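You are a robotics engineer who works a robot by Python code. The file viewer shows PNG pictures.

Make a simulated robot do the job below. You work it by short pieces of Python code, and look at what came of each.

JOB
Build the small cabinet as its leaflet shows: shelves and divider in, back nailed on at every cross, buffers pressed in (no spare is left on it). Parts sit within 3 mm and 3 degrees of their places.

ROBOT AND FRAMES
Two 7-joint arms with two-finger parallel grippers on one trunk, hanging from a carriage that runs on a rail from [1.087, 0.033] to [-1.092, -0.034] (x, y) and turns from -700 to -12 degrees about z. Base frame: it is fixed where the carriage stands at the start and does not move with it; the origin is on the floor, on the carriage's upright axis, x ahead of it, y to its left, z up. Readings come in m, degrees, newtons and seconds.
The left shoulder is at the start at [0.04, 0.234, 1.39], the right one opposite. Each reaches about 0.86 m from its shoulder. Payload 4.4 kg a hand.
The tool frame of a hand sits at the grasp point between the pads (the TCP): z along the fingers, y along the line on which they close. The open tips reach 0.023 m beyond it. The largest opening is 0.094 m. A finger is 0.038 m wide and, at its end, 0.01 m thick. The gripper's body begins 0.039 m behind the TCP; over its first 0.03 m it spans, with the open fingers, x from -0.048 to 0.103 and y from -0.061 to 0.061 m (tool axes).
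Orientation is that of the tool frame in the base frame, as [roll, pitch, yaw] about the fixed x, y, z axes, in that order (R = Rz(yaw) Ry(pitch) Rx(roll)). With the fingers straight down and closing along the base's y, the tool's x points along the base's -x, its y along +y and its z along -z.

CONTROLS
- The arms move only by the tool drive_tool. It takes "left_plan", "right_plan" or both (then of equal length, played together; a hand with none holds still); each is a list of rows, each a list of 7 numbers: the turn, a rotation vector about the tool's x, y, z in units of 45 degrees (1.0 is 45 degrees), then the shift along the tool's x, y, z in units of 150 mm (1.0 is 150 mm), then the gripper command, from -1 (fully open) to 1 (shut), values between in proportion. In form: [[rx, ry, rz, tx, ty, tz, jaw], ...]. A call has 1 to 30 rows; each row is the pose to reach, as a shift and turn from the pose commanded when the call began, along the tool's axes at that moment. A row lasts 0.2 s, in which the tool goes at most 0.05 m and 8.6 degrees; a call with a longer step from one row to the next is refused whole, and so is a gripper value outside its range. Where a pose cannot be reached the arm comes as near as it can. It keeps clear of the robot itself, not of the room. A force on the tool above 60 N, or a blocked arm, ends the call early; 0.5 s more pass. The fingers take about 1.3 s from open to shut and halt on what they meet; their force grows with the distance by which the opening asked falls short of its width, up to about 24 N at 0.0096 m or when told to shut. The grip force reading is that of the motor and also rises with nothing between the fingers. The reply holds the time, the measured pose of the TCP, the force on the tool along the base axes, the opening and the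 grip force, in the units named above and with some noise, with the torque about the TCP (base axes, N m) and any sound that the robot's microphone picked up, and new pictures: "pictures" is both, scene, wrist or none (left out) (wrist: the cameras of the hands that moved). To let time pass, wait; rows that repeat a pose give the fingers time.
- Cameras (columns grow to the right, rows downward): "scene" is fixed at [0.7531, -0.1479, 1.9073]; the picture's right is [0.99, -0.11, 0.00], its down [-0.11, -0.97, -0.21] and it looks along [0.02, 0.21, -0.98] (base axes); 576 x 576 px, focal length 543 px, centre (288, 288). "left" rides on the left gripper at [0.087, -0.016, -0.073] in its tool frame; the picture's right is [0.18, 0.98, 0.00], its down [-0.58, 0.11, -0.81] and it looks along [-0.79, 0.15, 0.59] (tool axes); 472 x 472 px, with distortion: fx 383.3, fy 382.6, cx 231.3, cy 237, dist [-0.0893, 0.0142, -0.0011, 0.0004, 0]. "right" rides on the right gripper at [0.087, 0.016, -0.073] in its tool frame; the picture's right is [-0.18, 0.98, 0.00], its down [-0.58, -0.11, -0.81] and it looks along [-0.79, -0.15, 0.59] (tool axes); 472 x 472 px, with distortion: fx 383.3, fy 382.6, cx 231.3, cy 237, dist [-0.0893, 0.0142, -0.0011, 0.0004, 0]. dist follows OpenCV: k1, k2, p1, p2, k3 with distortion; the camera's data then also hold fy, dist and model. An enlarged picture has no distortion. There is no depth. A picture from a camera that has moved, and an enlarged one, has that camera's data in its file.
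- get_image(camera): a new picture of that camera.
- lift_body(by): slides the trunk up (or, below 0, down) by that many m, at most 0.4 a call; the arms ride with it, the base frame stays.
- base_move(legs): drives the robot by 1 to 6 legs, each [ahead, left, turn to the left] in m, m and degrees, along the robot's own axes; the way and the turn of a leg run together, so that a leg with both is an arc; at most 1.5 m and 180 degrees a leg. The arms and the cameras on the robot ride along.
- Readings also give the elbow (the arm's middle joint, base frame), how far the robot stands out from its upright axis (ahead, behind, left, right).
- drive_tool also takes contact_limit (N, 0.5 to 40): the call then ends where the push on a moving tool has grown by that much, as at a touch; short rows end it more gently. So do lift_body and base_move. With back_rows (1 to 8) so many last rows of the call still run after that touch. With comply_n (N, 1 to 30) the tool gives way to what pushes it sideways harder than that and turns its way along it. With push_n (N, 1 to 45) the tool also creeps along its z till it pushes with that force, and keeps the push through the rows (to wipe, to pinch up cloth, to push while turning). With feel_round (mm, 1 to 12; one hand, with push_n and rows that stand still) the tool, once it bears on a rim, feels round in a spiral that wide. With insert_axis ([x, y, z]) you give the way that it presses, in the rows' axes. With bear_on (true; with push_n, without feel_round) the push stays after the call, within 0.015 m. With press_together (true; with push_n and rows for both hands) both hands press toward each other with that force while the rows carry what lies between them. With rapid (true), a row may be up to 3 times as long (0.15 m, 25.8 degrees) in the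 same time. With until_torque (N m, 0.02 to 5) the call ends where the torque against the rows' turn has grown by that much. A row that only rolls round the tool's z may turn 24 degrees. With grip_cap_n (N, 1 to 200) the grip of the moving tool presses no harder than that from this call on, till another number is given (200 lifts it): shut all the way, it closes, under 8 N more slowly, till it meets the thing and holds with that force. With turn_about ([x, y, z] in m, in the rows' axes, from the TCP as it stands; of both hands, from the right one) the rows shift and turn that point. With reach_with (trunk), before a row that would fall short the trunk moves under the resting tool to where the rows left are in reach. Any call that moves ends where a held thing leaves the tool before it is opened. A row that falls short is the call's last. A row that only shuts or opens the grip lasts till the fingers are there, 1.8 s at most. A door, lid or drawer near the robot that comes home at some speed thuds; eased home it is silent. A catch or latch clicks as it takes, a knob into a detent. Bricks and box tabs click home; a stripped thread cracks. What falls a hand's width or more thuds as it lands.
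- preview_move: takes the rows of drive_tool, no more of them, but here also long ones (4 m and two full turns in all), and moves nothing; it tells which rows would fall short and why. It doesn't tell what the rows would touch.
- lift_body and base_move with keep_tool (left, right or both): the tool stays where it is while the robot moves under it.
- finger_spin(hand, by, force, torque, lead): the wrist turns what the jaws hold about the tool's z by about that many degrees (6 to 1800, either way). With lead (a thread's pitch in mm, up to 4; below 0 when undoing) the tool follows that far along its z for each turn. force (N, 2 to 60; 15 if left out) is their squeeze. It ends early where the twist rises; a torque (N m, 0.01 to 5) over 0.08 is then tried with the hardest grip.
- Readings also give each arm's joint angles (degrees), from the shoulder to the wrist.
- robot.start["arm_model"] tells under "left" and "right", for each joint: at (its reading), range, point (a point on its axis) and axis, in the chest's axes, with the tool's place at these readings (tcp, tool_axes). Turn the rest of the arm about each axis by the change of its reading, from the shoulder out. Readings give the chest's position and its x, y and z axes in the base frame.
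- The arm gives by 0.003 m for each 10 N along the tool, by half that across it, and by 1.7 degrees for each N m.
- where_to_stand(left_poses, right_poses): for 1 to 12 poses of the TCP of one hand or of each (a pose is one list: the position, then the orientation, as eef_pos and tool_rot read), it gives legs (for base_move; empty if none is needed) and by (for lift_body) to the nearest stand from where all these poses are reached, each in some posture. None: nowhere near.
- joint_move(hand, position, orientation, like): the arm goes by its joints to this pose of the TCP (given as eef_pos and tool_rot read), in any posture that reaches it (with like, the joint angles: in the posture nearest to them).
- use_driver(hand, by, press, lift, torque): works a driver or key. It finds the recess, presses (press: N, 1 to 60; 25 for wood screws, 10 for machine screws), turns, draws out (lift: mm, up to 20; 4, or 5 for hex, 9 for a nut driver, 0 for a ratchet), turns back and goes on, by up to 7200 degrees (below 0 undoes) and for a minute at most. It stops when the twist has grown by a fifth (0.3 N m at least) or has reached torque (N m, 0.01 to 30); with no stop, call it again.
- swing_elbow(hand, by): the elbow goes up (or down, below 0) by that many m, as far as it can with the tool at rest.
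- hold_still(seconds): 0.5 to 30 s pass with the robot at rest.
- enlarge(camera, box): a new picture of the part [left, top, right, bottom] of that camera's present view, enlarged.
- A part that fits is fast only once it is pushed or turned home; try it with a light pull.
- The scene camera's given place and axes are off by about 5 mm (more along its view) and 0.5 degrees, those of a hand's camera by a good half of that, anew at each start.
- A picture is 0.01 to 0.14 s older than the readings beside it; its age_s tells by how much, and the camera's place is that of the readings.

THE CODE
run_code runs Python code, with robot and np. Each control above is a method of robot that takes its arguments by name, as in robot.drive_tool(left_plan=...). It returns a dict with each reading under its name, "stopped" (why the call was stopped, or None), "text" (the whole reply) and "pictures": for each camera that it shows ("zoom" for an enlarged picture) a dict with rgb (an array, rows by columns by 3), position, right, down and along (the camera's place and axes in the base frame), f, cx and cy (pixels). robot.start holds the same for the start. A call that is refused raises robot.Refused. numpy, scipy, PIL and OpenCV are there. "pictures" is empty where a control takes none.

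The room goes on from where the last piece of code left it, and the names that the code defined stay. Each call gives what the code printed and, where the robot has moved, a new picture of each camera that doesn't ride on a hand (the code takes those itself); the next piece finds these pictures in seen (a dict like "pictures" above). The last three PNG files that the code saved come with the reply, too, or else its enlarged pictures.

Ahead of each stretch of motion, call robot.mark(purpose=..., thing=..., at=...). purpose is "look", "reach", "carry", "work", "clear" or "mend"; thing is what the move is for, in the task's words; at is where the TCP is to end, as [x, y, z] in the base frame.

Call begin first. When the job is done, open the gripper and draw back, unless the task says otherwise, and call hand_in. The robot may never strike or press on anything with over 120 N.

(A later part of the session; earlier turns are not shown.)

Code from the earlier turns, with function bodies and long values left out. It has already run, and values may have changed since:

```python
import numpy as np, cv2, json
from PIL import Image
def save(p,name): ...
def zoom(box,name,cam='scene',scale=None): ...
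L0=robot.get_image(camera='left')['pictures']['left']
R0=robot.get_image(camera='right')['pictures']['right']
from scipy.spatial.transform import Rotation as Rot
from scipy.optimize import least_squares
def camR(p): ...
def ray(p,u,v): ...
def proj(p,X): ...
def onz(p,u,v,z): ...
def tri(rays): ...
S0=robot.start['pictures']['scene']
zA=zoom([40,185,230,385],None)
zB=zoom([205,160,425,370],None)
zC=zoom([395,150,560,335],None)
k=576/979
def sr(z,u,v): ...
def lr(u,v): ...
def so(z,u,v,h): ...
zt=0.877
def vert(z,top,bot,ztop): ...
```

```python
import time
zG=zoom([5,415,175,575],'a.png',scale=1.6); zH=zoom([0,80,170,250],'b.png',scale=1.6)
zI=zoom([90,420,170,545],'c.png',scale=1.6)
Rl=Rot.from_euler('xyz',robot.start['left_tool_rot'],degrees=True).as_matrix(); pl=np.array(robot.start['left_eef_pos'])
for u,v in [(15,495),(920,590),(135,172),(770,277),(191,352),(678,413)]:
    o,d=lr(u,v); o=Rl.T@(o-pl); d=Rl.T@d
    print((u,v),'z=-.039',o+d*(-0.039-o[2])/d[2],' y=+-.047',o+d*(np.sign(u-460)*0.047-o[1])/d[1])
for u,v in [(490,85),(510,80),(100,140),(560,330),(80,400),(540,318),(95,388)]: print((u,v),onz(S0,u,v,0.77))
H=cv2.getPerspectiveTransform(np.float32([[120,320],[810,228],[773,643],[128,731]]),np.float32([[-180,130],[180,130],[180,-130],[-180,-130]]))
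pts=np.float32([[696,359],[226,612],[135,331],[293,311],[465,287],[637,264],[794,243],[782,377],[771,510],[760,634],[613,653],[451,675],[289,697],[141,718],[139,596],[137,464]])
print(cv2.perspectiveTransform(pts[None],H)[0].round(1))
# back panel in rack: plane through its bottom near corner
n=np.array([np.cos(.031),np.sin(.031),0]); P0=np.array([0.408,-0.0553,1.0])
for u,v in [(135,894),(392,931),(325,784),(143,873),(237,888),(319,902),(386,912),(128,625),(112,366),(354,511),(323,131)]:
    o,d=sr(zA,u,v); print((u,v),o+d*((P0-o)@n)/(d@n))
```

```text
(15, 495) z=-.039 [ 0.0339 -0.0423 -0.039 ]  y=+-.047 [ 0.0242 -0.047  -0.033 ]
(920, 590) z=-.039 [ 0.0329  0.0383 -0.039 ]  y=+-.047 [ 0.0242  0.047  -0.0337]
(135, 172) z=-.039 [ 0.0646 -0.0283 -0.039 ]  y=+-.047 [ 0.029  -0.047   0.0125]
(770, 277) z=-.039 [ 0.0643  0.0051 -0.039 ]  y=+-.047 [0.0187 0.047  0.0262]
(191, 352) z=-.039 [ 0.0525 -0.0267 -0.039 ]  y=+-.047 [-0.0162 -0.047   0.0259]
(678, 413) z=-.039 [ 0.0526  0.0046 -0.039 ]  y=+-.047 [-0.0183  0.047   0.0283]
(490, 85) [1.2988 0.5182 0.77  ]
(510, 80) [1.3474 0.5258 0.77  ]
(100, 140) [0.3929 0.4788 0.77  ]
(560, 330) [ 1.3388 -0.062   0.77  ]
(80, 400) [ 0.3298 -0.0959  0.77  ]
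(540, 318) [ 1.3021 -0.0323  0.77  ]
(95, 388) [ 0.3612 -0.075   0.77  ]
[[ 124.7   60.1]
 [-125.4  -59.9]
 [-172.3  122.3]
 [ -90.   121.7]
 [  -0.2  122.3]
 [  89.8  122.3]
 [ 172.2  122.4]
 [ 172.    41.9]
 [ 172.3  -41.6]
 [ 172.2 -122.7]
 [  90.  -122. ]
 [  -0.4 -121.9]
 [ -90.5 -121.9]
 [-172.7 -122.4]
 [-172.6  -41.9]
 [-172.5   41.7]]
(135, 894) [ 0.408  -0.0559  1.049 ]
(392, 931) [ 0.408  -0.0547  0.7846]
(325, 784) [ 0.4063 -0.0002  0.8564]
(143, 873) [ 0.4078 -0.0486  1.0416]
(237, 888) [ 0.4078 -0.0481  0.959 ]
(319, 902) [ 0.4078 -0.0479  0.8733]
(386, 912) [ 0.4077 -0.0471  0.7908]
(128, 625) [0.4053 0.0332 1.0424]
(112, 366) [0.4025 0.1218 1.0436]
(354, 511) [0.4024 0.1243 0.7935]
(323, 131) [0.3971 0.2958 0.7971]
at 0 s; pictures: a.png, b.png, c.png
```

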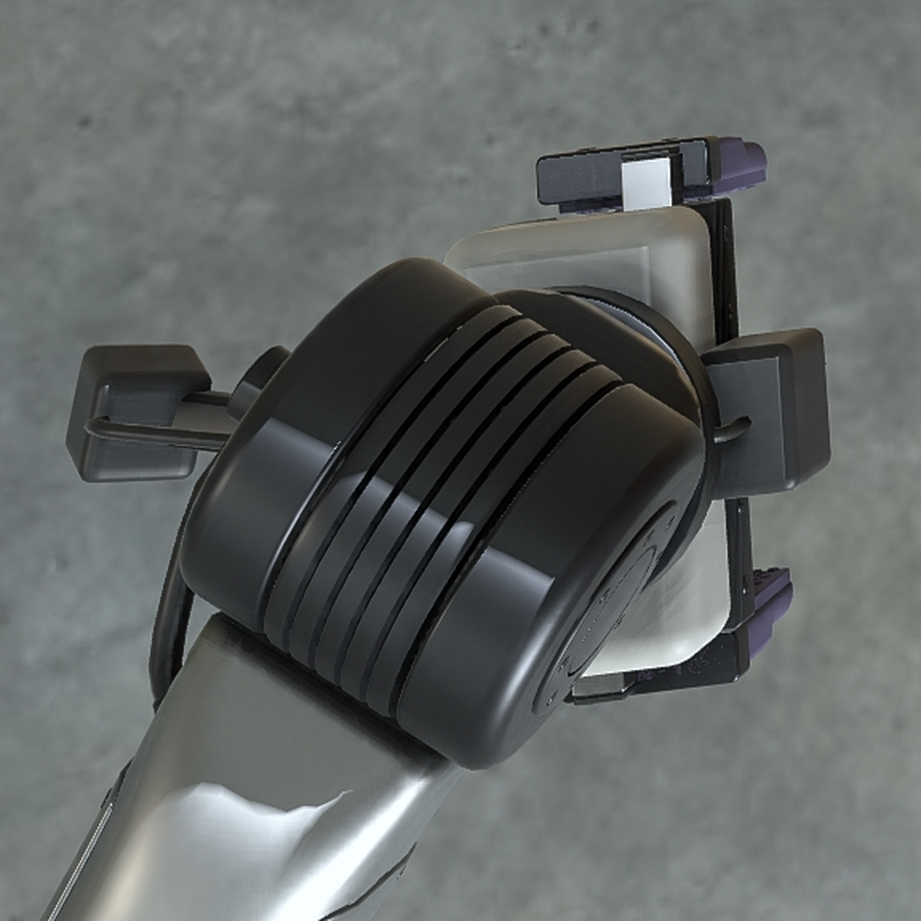

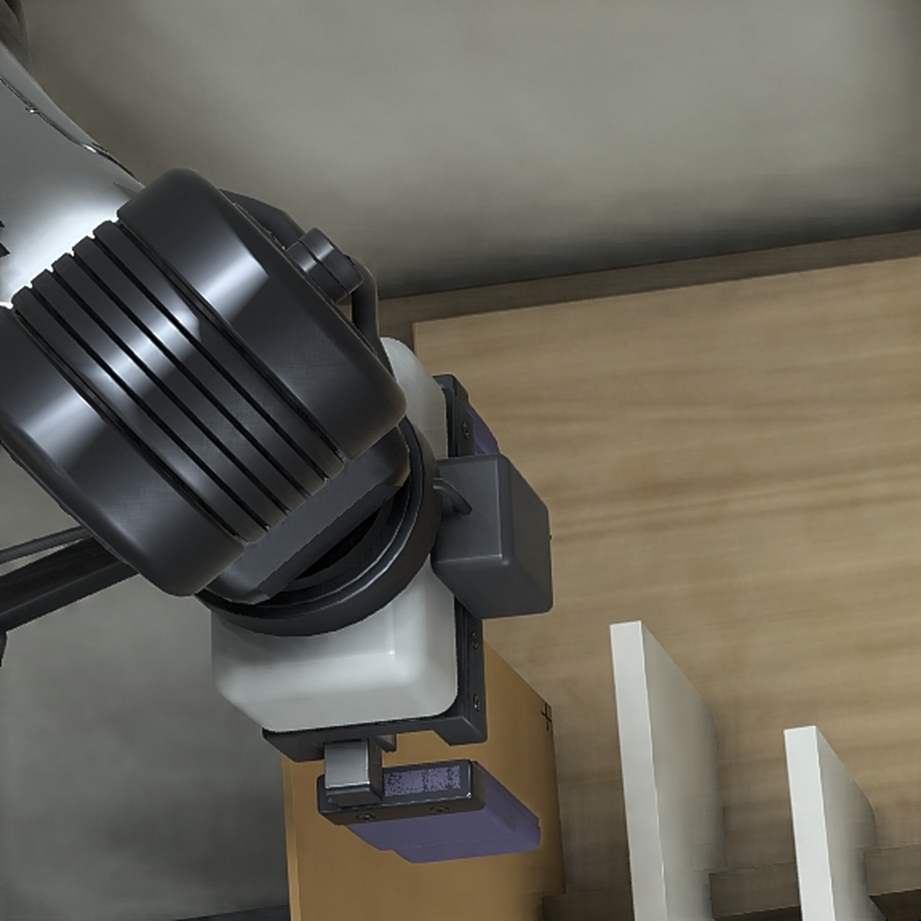

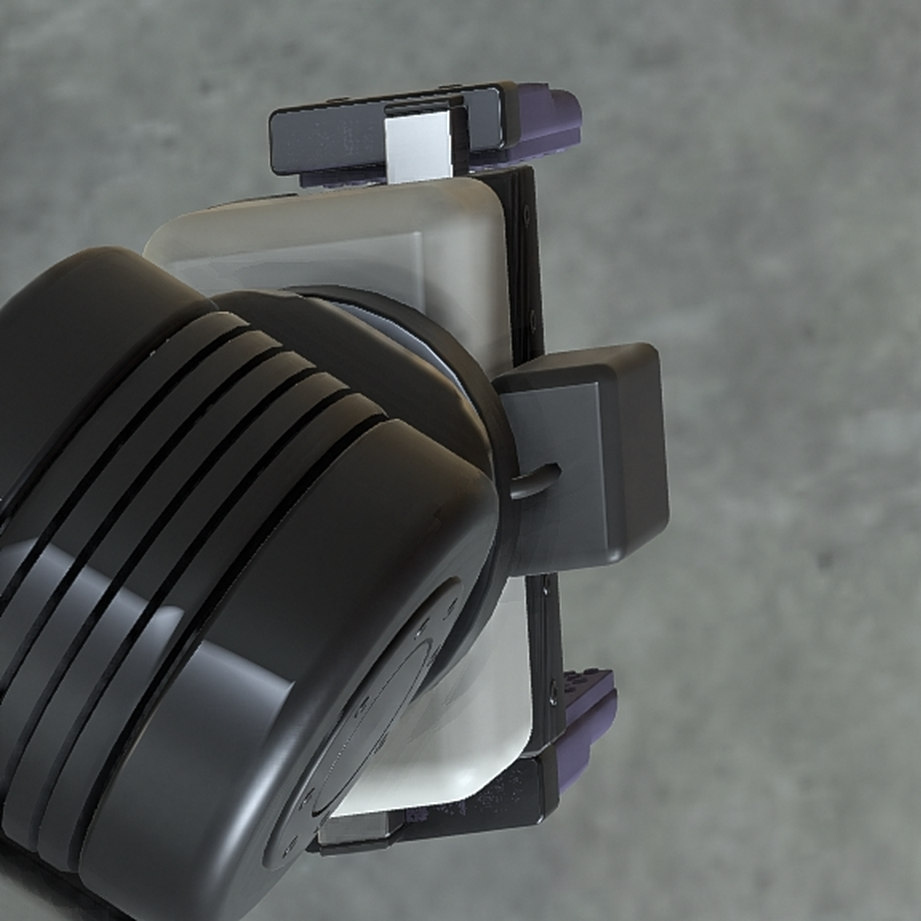

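```python
AM=robot.start['arm_model']
def fk(hand,q,chest=None,Rc=None,full=False):
    m=AM[hand]; T=np.eye(4); pts=[]; axs=[]
    for i in range(7):
        a=np.array(m['axis'][i],float); a/=np.linalg.norm(a); p=np.array(m['point'][i],float)
        pts.append(T[:3,:3]@p+T[:3,3]); axs.append(T[:3,:3]@a)
        R=Rot.from_rotvec(a*np.radians(q[i]-m['at'][i])).as_matrix()
        E=np.eye(4); E[:3,:3]=R; E[:3,3]=p-R@p; T=T@E
    P=T[:3,:3]@np.array(m['tcp'])+T[:3,3]; R=T[:3,:3]@np.array(m['tool_axes']).T
    pts=np.array(pts); axs=np.array(axs)
    if chest is not None:
        P=Rc@P+chest; R=Rc@R; pts=pts@Rc.T+chest; axs=axs@Rc.T
    return (P,R,pts,axs) if full else (P,R)
for h in ('left','right'):
    P,R,pts,axs=fk(h,[0]*7,full=True); print(h,P,R,pts,axs,sep='\n')
r=robot.preview_move(left_plan=[[0,0,0,-1,0,0,-1]]); print(r)
r=robot.preview_move(left_plan=[[0,0,-2,-3,0,1,-1]]); print(r)
print(robot.where_to_stand(left_poses=[[0.583,0.132,0.87,180,0,-88],[0.895,0.115,0.87,180,0,-88]]))
print(robot.where_to_stand(right_poses=[[0.583,0.132,0.87,180,0,-88],[0.895,0.115,0.87,180,0,-88]]))
```

```text
left
[ 0.0401  0.2343 -0.862 ]
[[-1.      0.0002 -0.0001]
 [ 0.0002  1.     -0.0001]
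 [ 0.0001 -0.0001 -1.    ]]
[[ 0.04    0.1614  0.    ]
 [ 0.04    0.2343  0.    ]
 [ 0.04    0.2344 -0.1123]
 [ 0.0714  0.2344 -0.3745]
 [ 0.0401  0.2344 -0.4786]
 [ 0.0401  0.2343 -0.7   ]
 [ 0.0401  0.2343 -0.755 ]]
[[ 0.     -1.      0.    ]
 [ 1.      0.      0.    ]
 [-0.      0.0001  1.    ]
 [-0.0001 -1.      0.0001]
 [ 0.0001  0.0001  1.    ]
 [-0.0001 -1.      0.0001]
 [ 0.0001  0.0001  1.    ]]
right
[ 0.04   -0.2344 -0.8619]
[[-1.      0.0002 -0.    ]
 [ 0.0002  1.      0.0001]
 [ 0.      0.0001 -1.    ]]
[[ 0.04   -0.1614  0.    ]
 [ 0.04   -0.2344  0.    ]
 [ 0.04   -0.2343 -0.1123]
 [ 0.0713 -0.2343 -0.3745]
 [ 0.04   -0.2343 -0.4786]
 [ 0.04   -0.2344 -0.6999]
 [ 0.04   -0.2344 -0.7549]]
[[ 0.     -1.      0.    ]
 [-1.      0.     -0.0001]
 [-0.      0.0001 -1.    ]
 [-0.0001 -1.     -0.0001]
 [-0.0001  0.0001 -1.    ]
 [-0.0002 -1.     -0.0001]
 [-0.      0.0001 -1.    ]]
{'stopped': None, 'text': 'every row is in reach', 'every row is in reach': '', 'pictures': {}}
{'stopped': None, 'text': 'left hand would fall short: row 1 (row 1: the arm is stretched; short by 0.221 m and 42.0 degrees; no clear posture reaches the last pose from here; with reach_with the robot looks for a place from which the rows are in reach)', 'left hand would fall short': 'row 1 (row 1: the arm is stretched; short by 0.221 m and 42.0 degrees; no clear posture reaches the last pose from here; with reach_with the robot looks for a place from which the rows are in reach)', 'pictures': {}}
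{'stopped': None, 'text': 'legs: [[0.3746, 0.0115, 0.0]]\nby: -0.1', 'legs': [[0.3746, 0.0115, 0.0]], 'by': -0.1, 'pictures': {}}
{'stopped': None, 'text': 'legs: [[0.4945, 0.0152, 0.0]]\nby: -0.1', 'legs': [[0.4945, 0.0152, 0.0]], 'by': -0.1, 'pictures': {}}
at 0 s; pictures: scene
```

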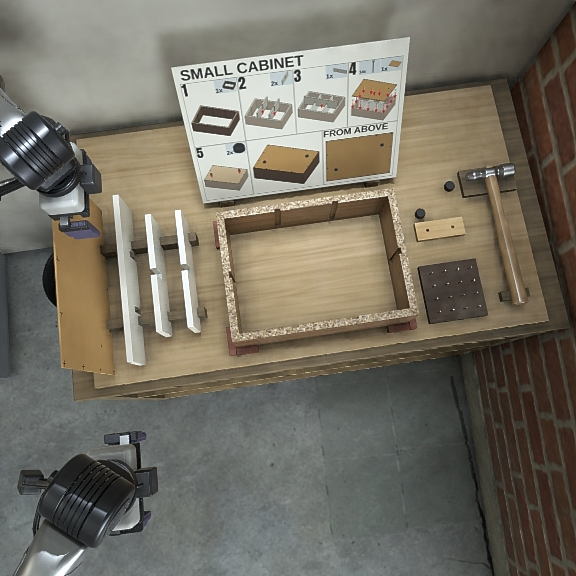

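```python
th=np.arctan2(0.067,2.179); Rr=Rot.from_euler('z',th).as_matrix()
room=lambda P: np.asarray(P)@Rr
print('wall foot',room(onz(S0,20,252,0)),room(onz(S0,45,249,0)))
print('brick foot',room(onz(S0,466,360,0)),room(onz(S0,510,560,0)),room(onz(S0,480,360,0.1)))
for uv in [(171,67),(410,37)]:
    o,d=ray(S0,*uv); print('leaflet top',o+d*0.946/(d@camR(S0)[:,2]))
r=robot.get_image(camera='scene'); print(r.keys())
zoom([0,200,120,320],'a.png'); zoom([440,0,576,136],'b.png');  zoom([420,320,576,476],'c.png')
def ik(hand,P,R,chest,Rc,q0,elb=None,w=0.02):
    lo,hi=np.array(AM[hand]['range']).T
    def f(q):
        p,Rq,pts,_=fk(hand,q,chest,Rc,True)
        e=[(p-P)*10,Rot.from_matrix(Rq@R.T).as_rotvec(),(q-q0)*1e-5]
        if elb is not None: e.append((pts[3]-elb)*w)
        return np.concatenate(e)
    s=least_squares(f,np.clip(q0,lo+1e-3,hi-1e-3),bounds=(lo,hi),x_scale=57.)
    p,Rq,pts,_=fk(hand,s.x,chest,Rc,True)
    return s.x,np.linalg.norm(p-P),np.degrees(np.linalg.norm(Rot.from_matrix(Rq@R.T).as_rotvec())),pts
def down(yaw_x):  # tool pointing down, tool x at this bearing (deg)
    return Rot.from_euler('xyz',[180,0,yaw_x],degrees=True).as_matrix()
qL=np.array(robot.start['left_joint angles']); qR=np.array(robot.start['right_joint angles'])
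ch=np.array([0.55,0.017,1.59])
for P in [(0.583,0.132,0.87),(0.523,0.13,0.87),(0.463,0.128,0.87),(0.463,0.128,1.0),(0.778,0.11,0.87),(0.895,0.115,0.87),(0.895,0.115,0.99)]:
  for elb in [(0.3,0.3,1.2),(0.45,0.6,1.2)]:
    q,e,ea,pts=ik('left',np.array(P),down(-88),ch,np.eye(3),qL,np.array(elb)); print(P,q.round(0),round(e,4),round(ea,1),pts[3])
```

```text
wall foot [-0.1423  0.4969  0.    ] [-0.0516  0.4955  0.    ]
brick foot [ 1.3839 -0.114   0.    ] [ 1.3916 -0.7669  0.    ] [ 1.3964 -0.1234  0.1   ]
leaflet top [0.6133 0.4429 1.0611]
leaflet top [1.0327 0.4481 1.0719]
dict_keys(['stopped', 'text', 'taken', 'pictures'])
(0.583, 0.132, 0.87) [-35.   5. -27.  82. -15. -50. 127.] 0.0 0.0 [0.4    0.2684 1.2662]
(0.583, 0.132, 0.87) [-13.  24. -70.  82.  -5. -56. 167.] 0.0 0.0 [0.5211 0.375  1.2419]
(0.523, 0.13, 0.87) [-39.   7. -31.  81. -20. -45. 135.] 0.0 0.0 [0.3763 0.281  1.2822]
(0.523, 0.13, 0.87) [-18.  23. -71.  81. -13. -54. 172.] 0.0 0.0 [0.4873 0.3718 1.2492]
(0.463, 0.128, 0.87) [-42.   9. -36.  78. -27. -41. 146.] 0.0 0.0 [0.3611 0.2935 1.2949]
(0.463, 0.128, 0.87) [-28.  21. -65.  78. -22. -50. 172.] 0.0 0.0 [0.4347 0.3564 1.2643]
(0.463, 0.128, 1.0) [-51.  20. -44. 108. -26. -60. 148.] 0.0 0.0 [0.3246 0.3595 1.3469]
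(0.463, 0.128, 1.0) [-32.  31. -70. 108. -22. -70. 172.] 0.0 0.0 [0.4229 0.4218 1.2997]
(0.778, 0.11, 0.87) [-13.  -3. -21.  71.  -8. -60. 116.] 0.0 0.0 [0.5345 0.2217 1.2195]
(0.778, 0.11, 0.87) [  1.  15. -58.  71.  10. -60. 145.] 0.0 0.0 [0.6142 0.3203 1.2214]
(0.895, 0.115, 0.87) [  4.  -6. -16.  55.  -5. -60. 111.] 0.0 0.0 [0.6438 0.205  1.2209]
(0.895, 0.115, 0.87) [ 13.   8. -52.  55.  18. -58. 133.] 0.0 0.0 [0.6933 0.2797 1.2298]
(0.895, 0.115, 0.99) [ -5.  -4. -17.  87.  -5. -84. 110.] 0.0 0.0 [0.5903 0.2151 1.2159]
(0.895, 0.115, 0.99) [  9.  17. -49.  87.  18. -81. 138.] 0.0 0.0 [0.667  0.3353 1.2319]
at 0 s; pictures: a.png, b.png, c.png
```

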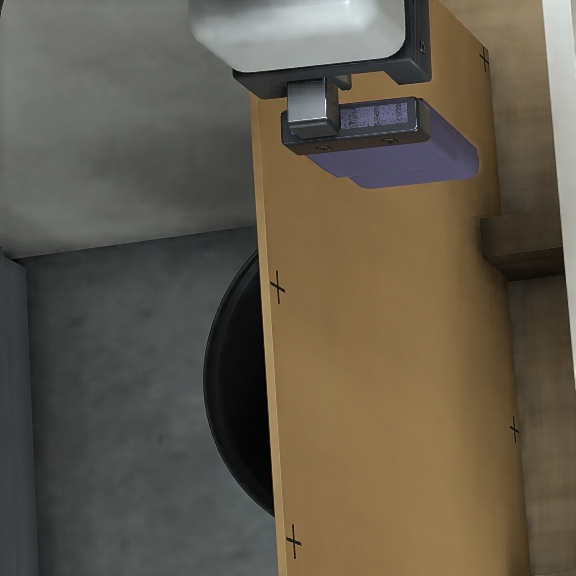

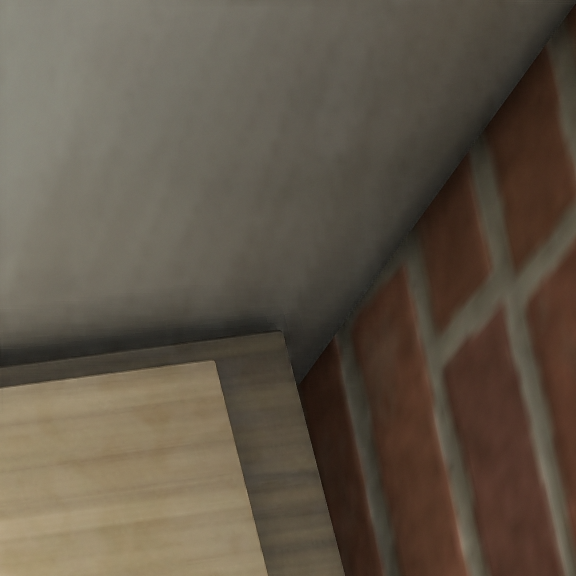

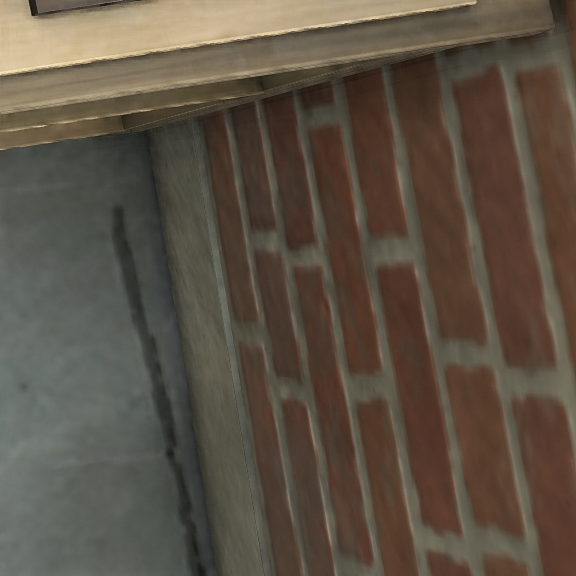

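```python
def mosaic(cam,x0,y0,nx,ny,b):
    rows=[]; p0=None
    for j in range(ny):
        row=[]
        for i in range(nx):
            p=robot.enlarge(camera=cam,box=[x0+i*b,y0+j*b,x0+(i+1)*b,y0+(j+1)*b])['pictures']['zoom']
            if p0 is None: p0=p
            n=p['rgb'].shape[0]
            assert abs(p['cx']+i*n-p0['cx'])<0.3 and abs(p['cy']+j*n-p0['cy'])<0.3,(p['cx'],p0['cx'],p['cy'],p0['cy'])
            row.append(p['rgb'])
        rows.append(np.hstack(row))
    m=dict(p0); m['rgb']=np.vstack(rows); m['cx']=p0['cx']-0.5; m['cy']=p0['cy']-0.5; m['cam']=cam
    return m
t=time.time()
M0=mosaic('scene',0,0,6,6,96); print(time.time()-t,{k_:v for k_,v in M0.items() if k_!='rgb'},M0['rgb'].shape)
z=robot.enlarge(camera='left',box=[0,0,118,118]); print(z['text'],{k_:v for k_,v in z['pictures']['zoom'].items() if k_!='rgb'},z['pictures']['zoom']['rgb'].shape)
def crop(m,x0,y0,x1,y1,name,s=1,grid=0):
    im=Image.fromarray(m['rgb'] if isinstance(m,dict) else m).crop((int(x0),int(y0),int(x1),int(y1))); im=im.resize((int(im.width*s),int(im.height*s)),Image.LANCZOS)
    if name: im.save(name)
    return np.array(im)
crop(M0,1250,1080,2550,2200,'a.png'); crop(M0,280,1100,1300,2300,'b.png')
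ML0=mosaic('left',0,0,4,3,118); MR0=mosaic('right',0,0,4,3,118)
crop(ML0,0,0,1888,1200,'c.png',0.8)
```

```text
23.175578832626343 {'position': array([ 0.7531, -0.1479,  1.9073]), 'right': array([ 0.994 , -0.1097,  0.    ]), 'down': array([-0.1074, -0.9725, -0.2065]), 'along': array([ 0.0227,  0.2052, -0.9785]), 'f': 3259.0, 'cx': 1727.5, 'cy': 1727.5, 'age_s': 0.12, 'cam': 'scene'} (3456, 3456, 3)
3.56 times; it has an f, cx and cy of its own {'position': array([0.3824, 0.1803, 1.1829]), 'right': array([-0.1846,  0.9828, -0.0006]), 'down': array([0.5819, 0.1099, 0.8058]), 'along': array([ 0.792 ,  0.1484, -0.5922]), 'f': 1365.4, 'cx': 882.0, 'cy': 903.1, 'age_s': 0.04} (472, 472, 3)
Traceback (most recent call last):
  File "code10", line 23, in <module>
    ML0=mosaic('left',0,0,4,3,118); MR0=mosaic('right',0,0,4,3,118)
  File "code10", line 10, in mosaic
    assert abs(p['cx']+i*n-p0['cx'])<0.3 and abs(p['cy']+j*n-p0['cy'])<0.3,(p['cx'],p0['cx'],p['cy'],p0['cy'])
           ^^^^^^^^^^^^^^^^^^^^^^^^^^^^^^^^^^^^^^^^^^^^^^^^^^^^^^^^^^^^^^^
AssertionError: (446.5, 882.0, 918.0, 903.1)
at 0 s; pictures: a.png, b.png
```

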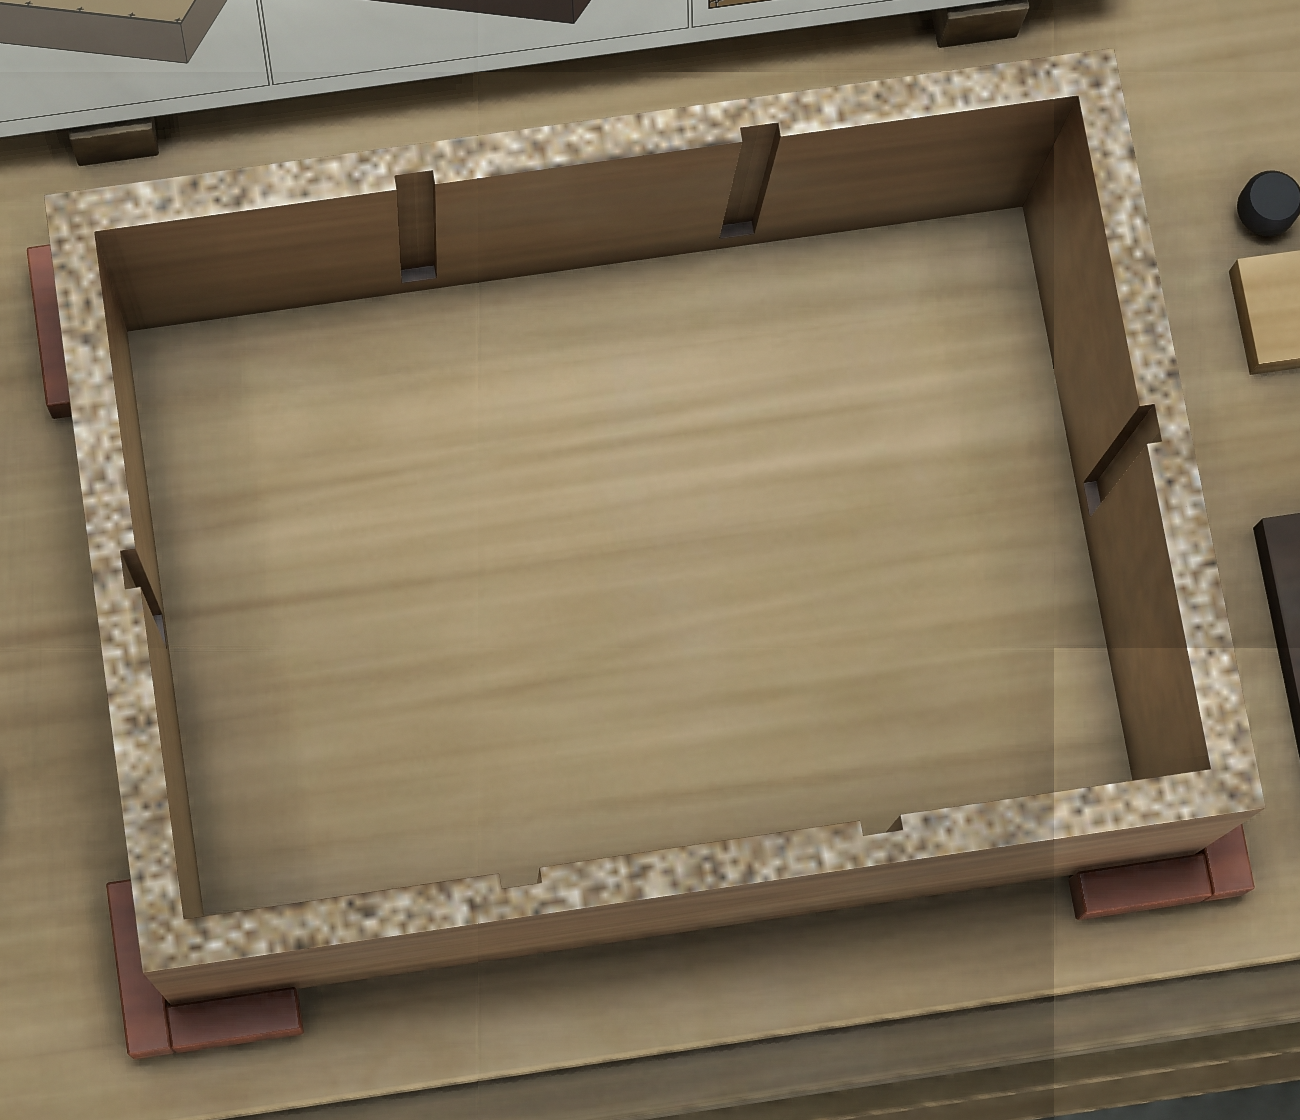

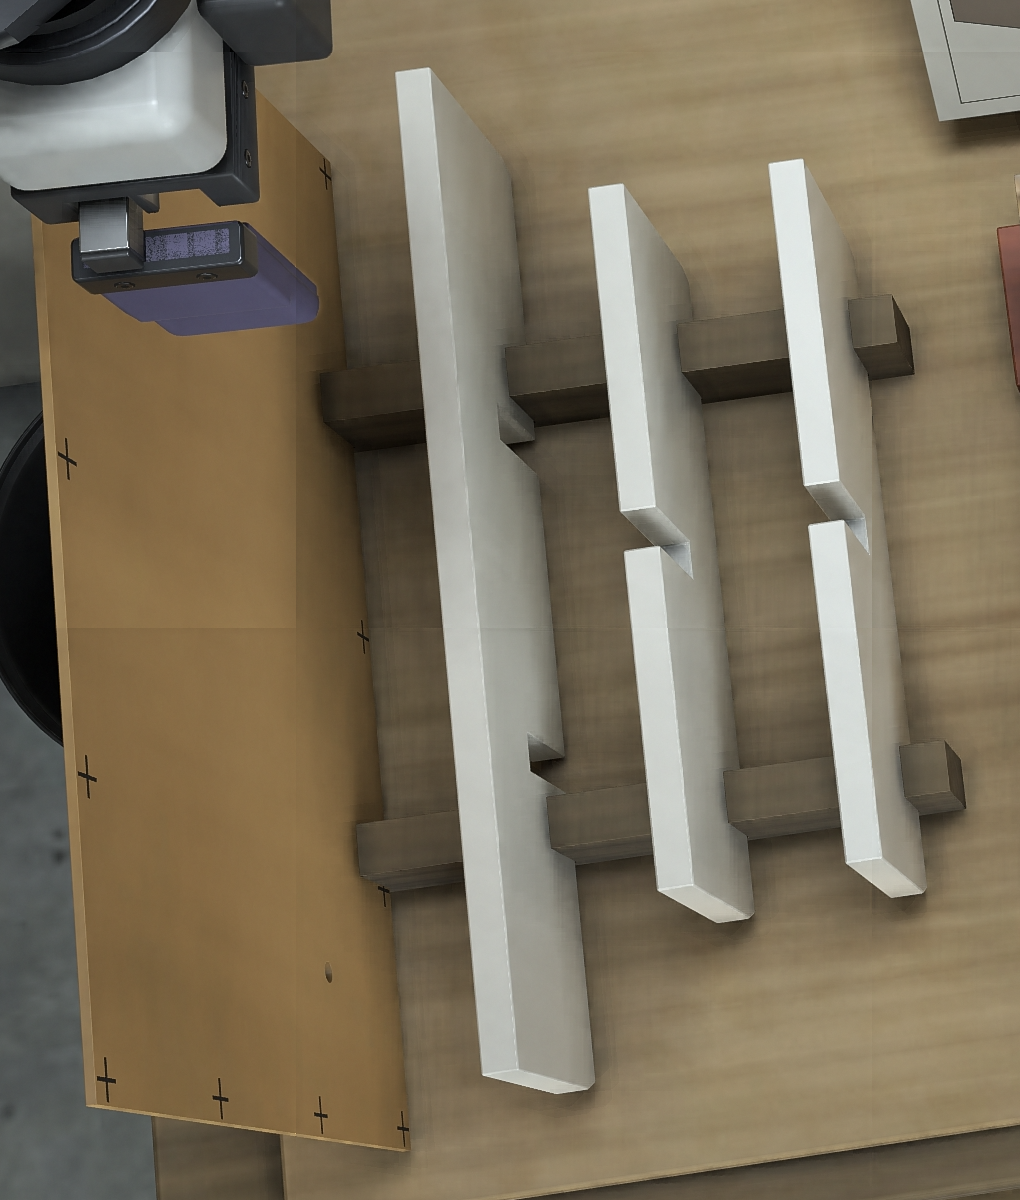

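```python
def hmos(cam,nx=3,ny=2,b=158,fac=3.0,x0=0,y0=0):
    tiles=[]
    for j in range(ny):
        for i in range(nx):
            xx=min(x0+i*(b-1),472-b); yy=min(y0+j*(b-12),472-b)
            tiles.append(robot.enlarge(camera=cam,box=[xx,yy,xx+b,yy+b])['pictures']['zoom'])
    F=383.0*fac
    ext=np.array([[(-p['cx'])/p['f'],(-p['cy'])/p['f'],(472-p['cx'])/p['f'],(472-p['cy'])/p['f']] for p in tiles])*F
    cx,cy=-np.floor(ext[:,0].min()),-np.floor(ext[:,1].min()); W,H=int(ext[:,2].max()+cx),int(ext[:,3].max()+cy)
    acc=np.zeros((H,W,3),np.float32); ws=np.zeros((H,W),np.float32)
    g=np.minimum(np.arange(472)+1,472-np.arange(472)).clip(0,20).astype(np.float32); wt=np.outer(g,g)
    for p in tiles:
        s=F/p['f']; A=np.array([[s,0,cx-s*(p['cx']-.5)],[0,s,cy-s*(p['cy']-.5)]])
        w=cv2.warpAffine(wt,A,(W,H)); acc+=cv2.warpAffine(p['rgb'].astype(np.float32),A,(W,H),flags=cv2.INTER_CUBIC,borderMode=cv2.BORDER_REPLICATE)*w[...,None]; ws+=w
    m=dict(tiles[0]); m['rgb']=(acc/np.maximum(ws,1e-3)[...,None]).clip(0,255).astype(np.uint8); m['f']=F; m['cx']=cx; m['cy']=cy; m['cam']=cam
    for key in ('position','right','down','along'): m[key]=np.mean([p[key] for p in tiles],0)
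    m['spread']=np.std([p['position'] for p in tiles],0)
    return m
ML0=hmos('left'); MR0=hmos('right'); print(ML0['rgb'].shape,ML0['spread'],ML0['cx'],ML0['cy'])
save(ML0,'a.png')
a=np.hstack([crop(M0,1620,1220,1720,1380,None,5),crop(M0,1950,1180,2050,1340,None,5),crop(M0,1720,1880,1820,2040,None,5)]); Image.fromarray(a).save('b.png')
a=np.hstack([crop(M0,1100,1920,1230,2030,None,6),crop(M0,1060,1550,1190,1660,None,6)]); Image.fromarray(a).save('c.png')
```

```text
(976, 1515, 3) [0. 0. 0.] 743.0 762.0
at 0 s; pictures: a.png, b.png, c.png
```

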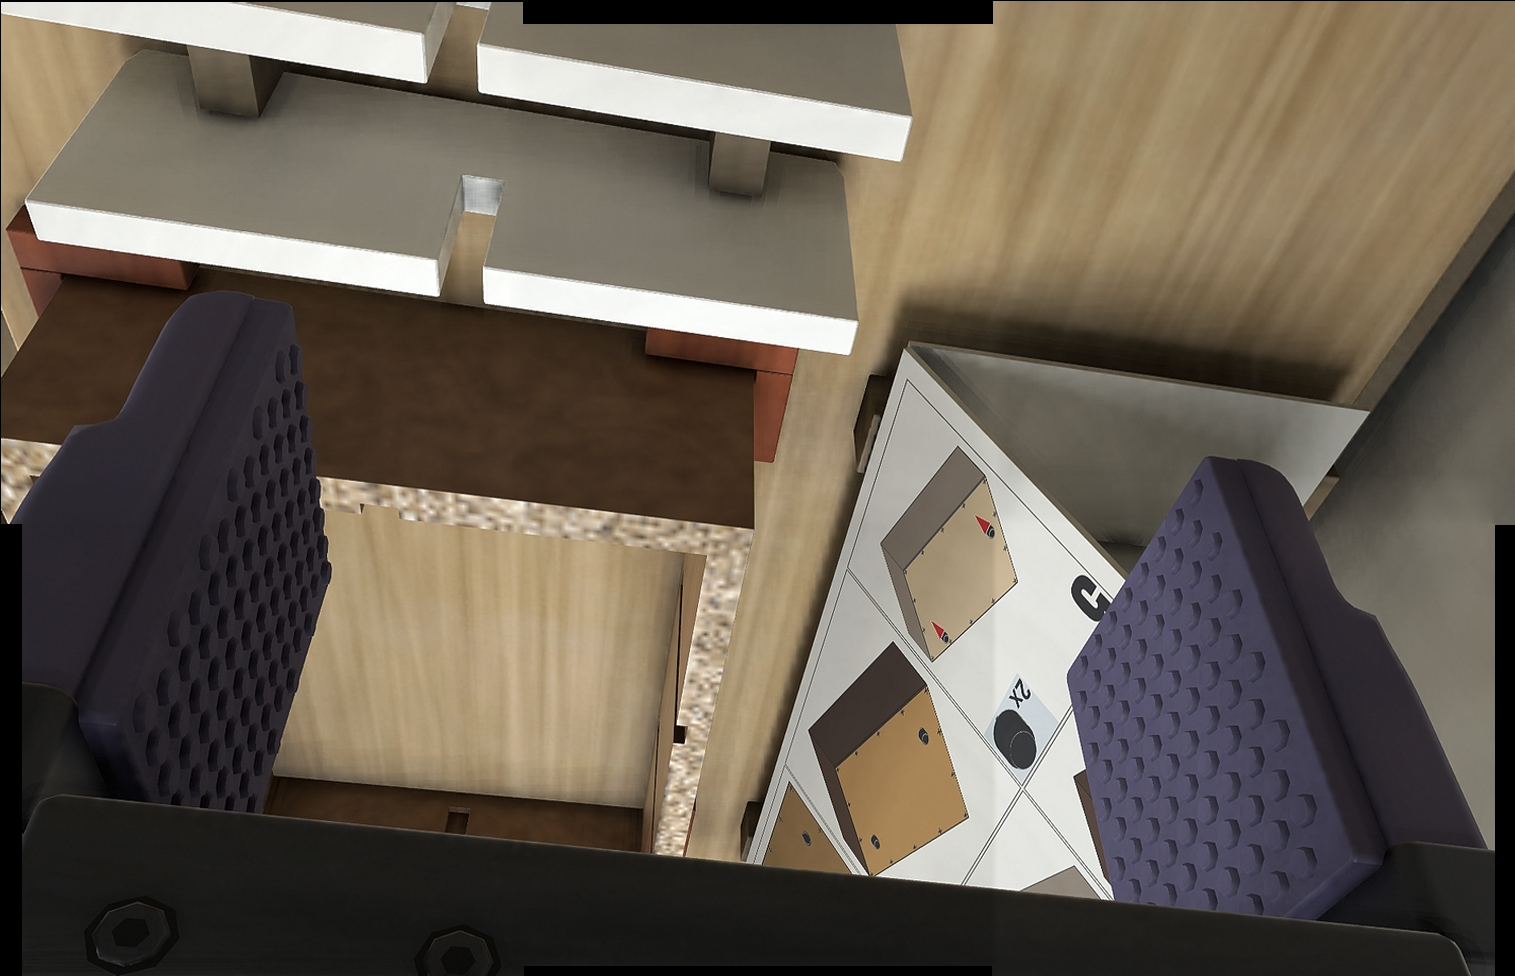

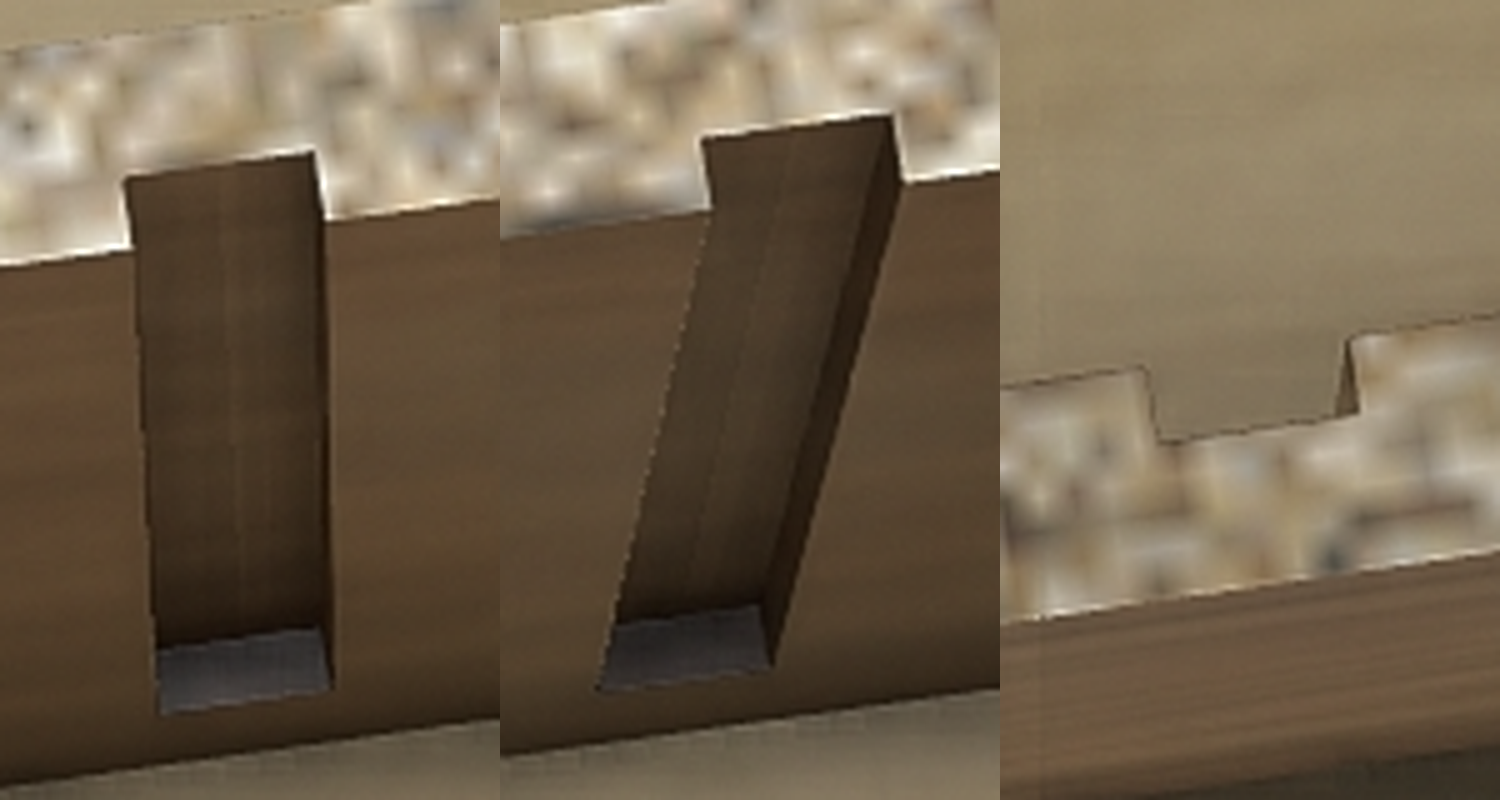

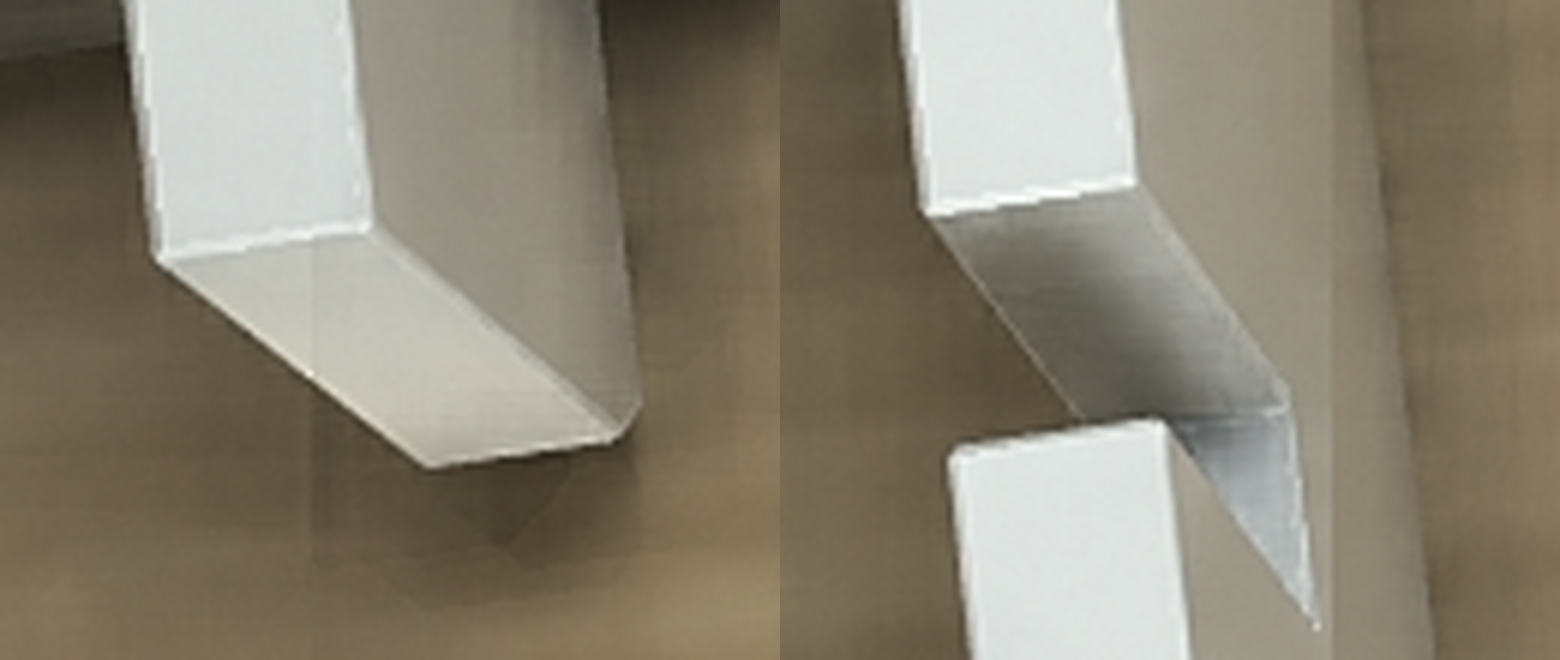

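```python
from scipy.spatial.transform import Slerp
ST={'last':robot.start}
def upd(r,show=True):
    if 'left_eef_pos' in r: ST['last']=r
    if show: rep(r)
    return r
def rep(r,hands=('left','right')):
    s=f"t={r.get('time_s')} stopped={r.get('stopped')} base={r.get('robot x, y, heading')} chest_z={r.get('chest position',[0,0,0])[2]}"
    for h in hands:
        s+=f"\n {h}: p={r[h+'_eef_pos']} rot={r[h+'_tool_rot']} F={r[h+'_contact_force']} T={r[h+'_wrist_torque']} gap={r[h+'_finger_gap']} grip={r[h+'_grasp_force']} q={r[h+'_joint angles']} elb={r[h+'_elbow']}"
    known=set(robot.start.keys())
    ex={k_:v for k_,v in r.items() if k_ not in known}
    if ex: s+='\n extra: '+str(ex)
    print(s)
def pose(h,r=None):
    r=r or ST['last']
    return np.array(r[h+'_eef_pos'],float),Rot.from_euler('xyz',r[h+'_tool_rot'],degrees=True).as_matrix()
def chest(r=None):
    r=r or ST['last']; return np.array(r['chest position'],float),np.array(r['chest axes'],float).T
def jq(h): return np.array(ST['last'][h+'_joint angles'],float)
def eul(R): return [float(x) for x in Rot.from_matrix(R).as_euler('xyz',degrees=True)]
def mark(p,t,at): robot.mark(purpose=p,thing=t,at=[round(float(x),4) for x in at])
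mark('reach','shelf',[0.583,0.132,0.868])
r=upd(robot.lift_body(by=0.2,keep_tool='left'))
print(r['text'])
```

```text
t=3.7 stopped=None base=[-0.0002, -0.0003, -0.1] chest_z=1.5875
 left: p=[0.47, 0.1969, 1.1105] rot=[179.9, 0.0, -179.9] F=[0.8, -0.6, 0.3] T=[-0.01, 0.0, 0.0] gap=0.094 grip=0.0 q=[27.9, 29.8, -49.4, 91.5, 39.9, -89.5, 42.2] elb=[0.2175, 0.3999, 1.2991]
 right: p=[0.5273, -0.2224, 1.3298] rot=[-180.0, 0.1, -180.0] F=[0.3, 0.2, 0.4] T=[0.02, 0.02, -0.05] gap=0.0942 grip=0.1 q=[63.4, 42.3, -68.1, 100.4, -108.5, 96.5, -126.7] elb=[0.3112, -0.4667, 1.4611]
time_s: 3.7
left_eef_pos: [0.47, 0.1969, 1.1105]
left_tool_rot: [179.9, 0.0, -179.9]
left_contact_force: [0.8, -0.6, 0.3]
left_wrist_torque: [-0.01, 0.0, 0.0]
left_finger_gap: 0.094
left_grasp_force: 0.0
left_joint angles: [27.9, 29.8, -49.4, 91.5, 39.9, -89.5, 42.2]
left_elbow: [0.2175, 0.3999, 1.2991]
right_eef_pos: [0.5273, -0.2224, 1.3298]
right_tool_rot: [-180.0, 0.1, -180.0]
right_contact_force: [0.3, 0.2, 0.4]
right_wrist_torque: [0.02, 0.02, -0.05]
right_finger_gap: 0.0942
right_grasp_force: 0.1
right_joint angles: [63.4, 42.3, -68.1, 100.4, -108.5, 96.5, -126.7]
right_elbow: [0.3112, -0.4667, 1.4611]
trunk travel left (down, up): [-0.727, 0.043]
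robot x, y, heading: [-0.0002, -0.0003, -0.1]
stands out: [0.582, 0.094, 0.484, 0.545]
chest position: [-0.0005, -0.0004, 1.5875]
chest axes: [[1.0, 0.0, 0.0], [0.0, 1.0, 0.0], [0.0, 0.0, 1.0]]
at 4 s; pictures: scene
```

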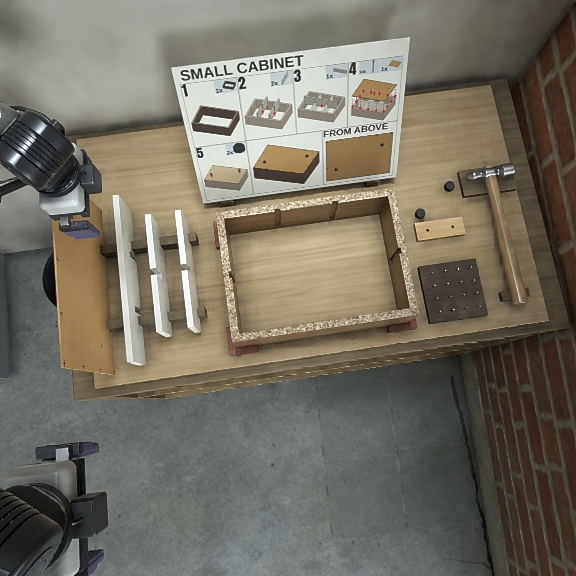

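```python
def jac(hand,q,ch,Rc):
    P,R,pts,axs=fk(hand,q,ch,Rc,True)
    return P,R,pts,np.vstack([np.cross(axs,P-pts).T,axs.T])
def track(hand,q,targets,chs,Rcs,W=None):
    q=np.array(q,float); out=[]; lo,hi=np.array(AM[hand]['range']).T
    for (P,R),c,Rc in zip(targets,chs,Rcs):
        for it in range(4):
            p,Rq,pts,J=jac(hand,q,c,Rc); e=np.r_[P-p,Rot.from_matrix(R@Rq.T).as_rotvec()]
            Wi=np.ones(7) if W is None else np.array(W,float)
            for _ in range(3):
                dq=np.degrees((Wi[:,None]*J.T)@np.linalg.solve((J*Wi)@J.T+1e-6*np.eye(6),e))
                bad=((q+dq<lo)|(q+dq>hi))&(Wi>0)
                if not bad.any(): break
                Wi=Wi*(~bad)
            q=np.clip(q+dq,lo,hi)
        p,Rq,pts,J=jac(hand,q,c,Rc); out.append((q.copy(),pts,np.linalg.norm(P-p),np.degrees(np.linalg.norm(Rot.from_matrix(R@Rq.T).as_rotvec()))))
    return out
P,R=pose('left'); n=20
o=track('left',qL,[(P,R)]*n,[np.array([0,0,1.39+0.1975*(i+1)/n]) for i in range(n)],[np.eye(3)]*n); print(o[-1][0].round(1),o[-1][1][3])
q=jq('left'); c,Rc=chest()
for elb in [None,(0.25,0.33,1.2),(0.25,0.25,1.2)]:
    q1,e,ea,pts=ik('left',P,R,c,Rc,q,None if elb is None else np.array(elb)); print('start',q1.round(0),pts[3])
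    o=track('left',q1,[(P,R)]*n,[c+np.array([0.55,0.017,0])*(i+1)/n for i in range(n)],[Rc]*n)
    for x in o[3::4]: print('  ',x[0].round(0),x[1][3],round(x[2],4))
```

```text
[ 27.9  29.9 -49.5  91.5  39.9 -89.5  42.3] [0.2157 0.4003 1.2997]
start [ 28.  30. -49.  91.  40. -89.  42.] [0.2152 0.3998 1.2997]
   [ 16.  37. -51. 111.  36. -91.  52.] [0.2561 0.4431 1.2917] 0.0
   [  4.  42. -54. 125.  27. -91.  61.] [0.3001 0.4749 1.2964] 0.0
   [ -8.  46. -60. 134.  14. -89.  69.] [0.3455 0.4966 1.3102] 0.0
   [-21.  48. -68. 137.  -4. -85.  76.] [0.3928 0.5088 1.3317] 0.0
   [-33.  49. -75. 133. -22. -80.  84.] [0.4469 0.5115 1.3574] 0.0
start [ 18.  19. -29.  91.  25. -98.  28.] [0.1767 0.34   1.2541]
   [   3.   24.  -29.  111.   22. -101.   35.] [0.1967 0.3731 1.2403] 0.0
   [-12.  28. -31. 125.  17. -99.  41.] [0.2168 0.4024 1.2509] 0.0
   [-28.  32. -35. 134.   7. -93.  46.] [0.241  0.4296 1.2869] 0.0
   [-44.  36. -40. 137.  -7. -83.  53.] [0.2787 0.4519 1.3443] 0.0
   [-59.  38. -45. 133. -24. -71.  61.] [0.3375 0.4635 1.4071] 0.0
start [  13.    7.  -14.   91.   10. -103.   14.] [0.1542 0.271  1.2315]
   [  -3.    9.  -14.  111.    8. -106.   17.] [0.1612 0.2878 1.2153] 0.0
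   [ -20.   11.  -16.  125.    5. -103.   20.] [0.1646 0.3053 1.2296] 0.0
   [-38.  14. -19. 134.  -1. -94.  23.] [0.1697 0.3258 1.2798] 0.0
   [-56.  17. -22. 137.  -9. -79.  28.] [0.1944 0.347  1.3638] 0.0
   [-64.  33. -38. 133. -23. -68.  54.] [0.3077 0.4373 1.423 ] 0.0
at 4 s; pictures: none, as the robot has not moved
```

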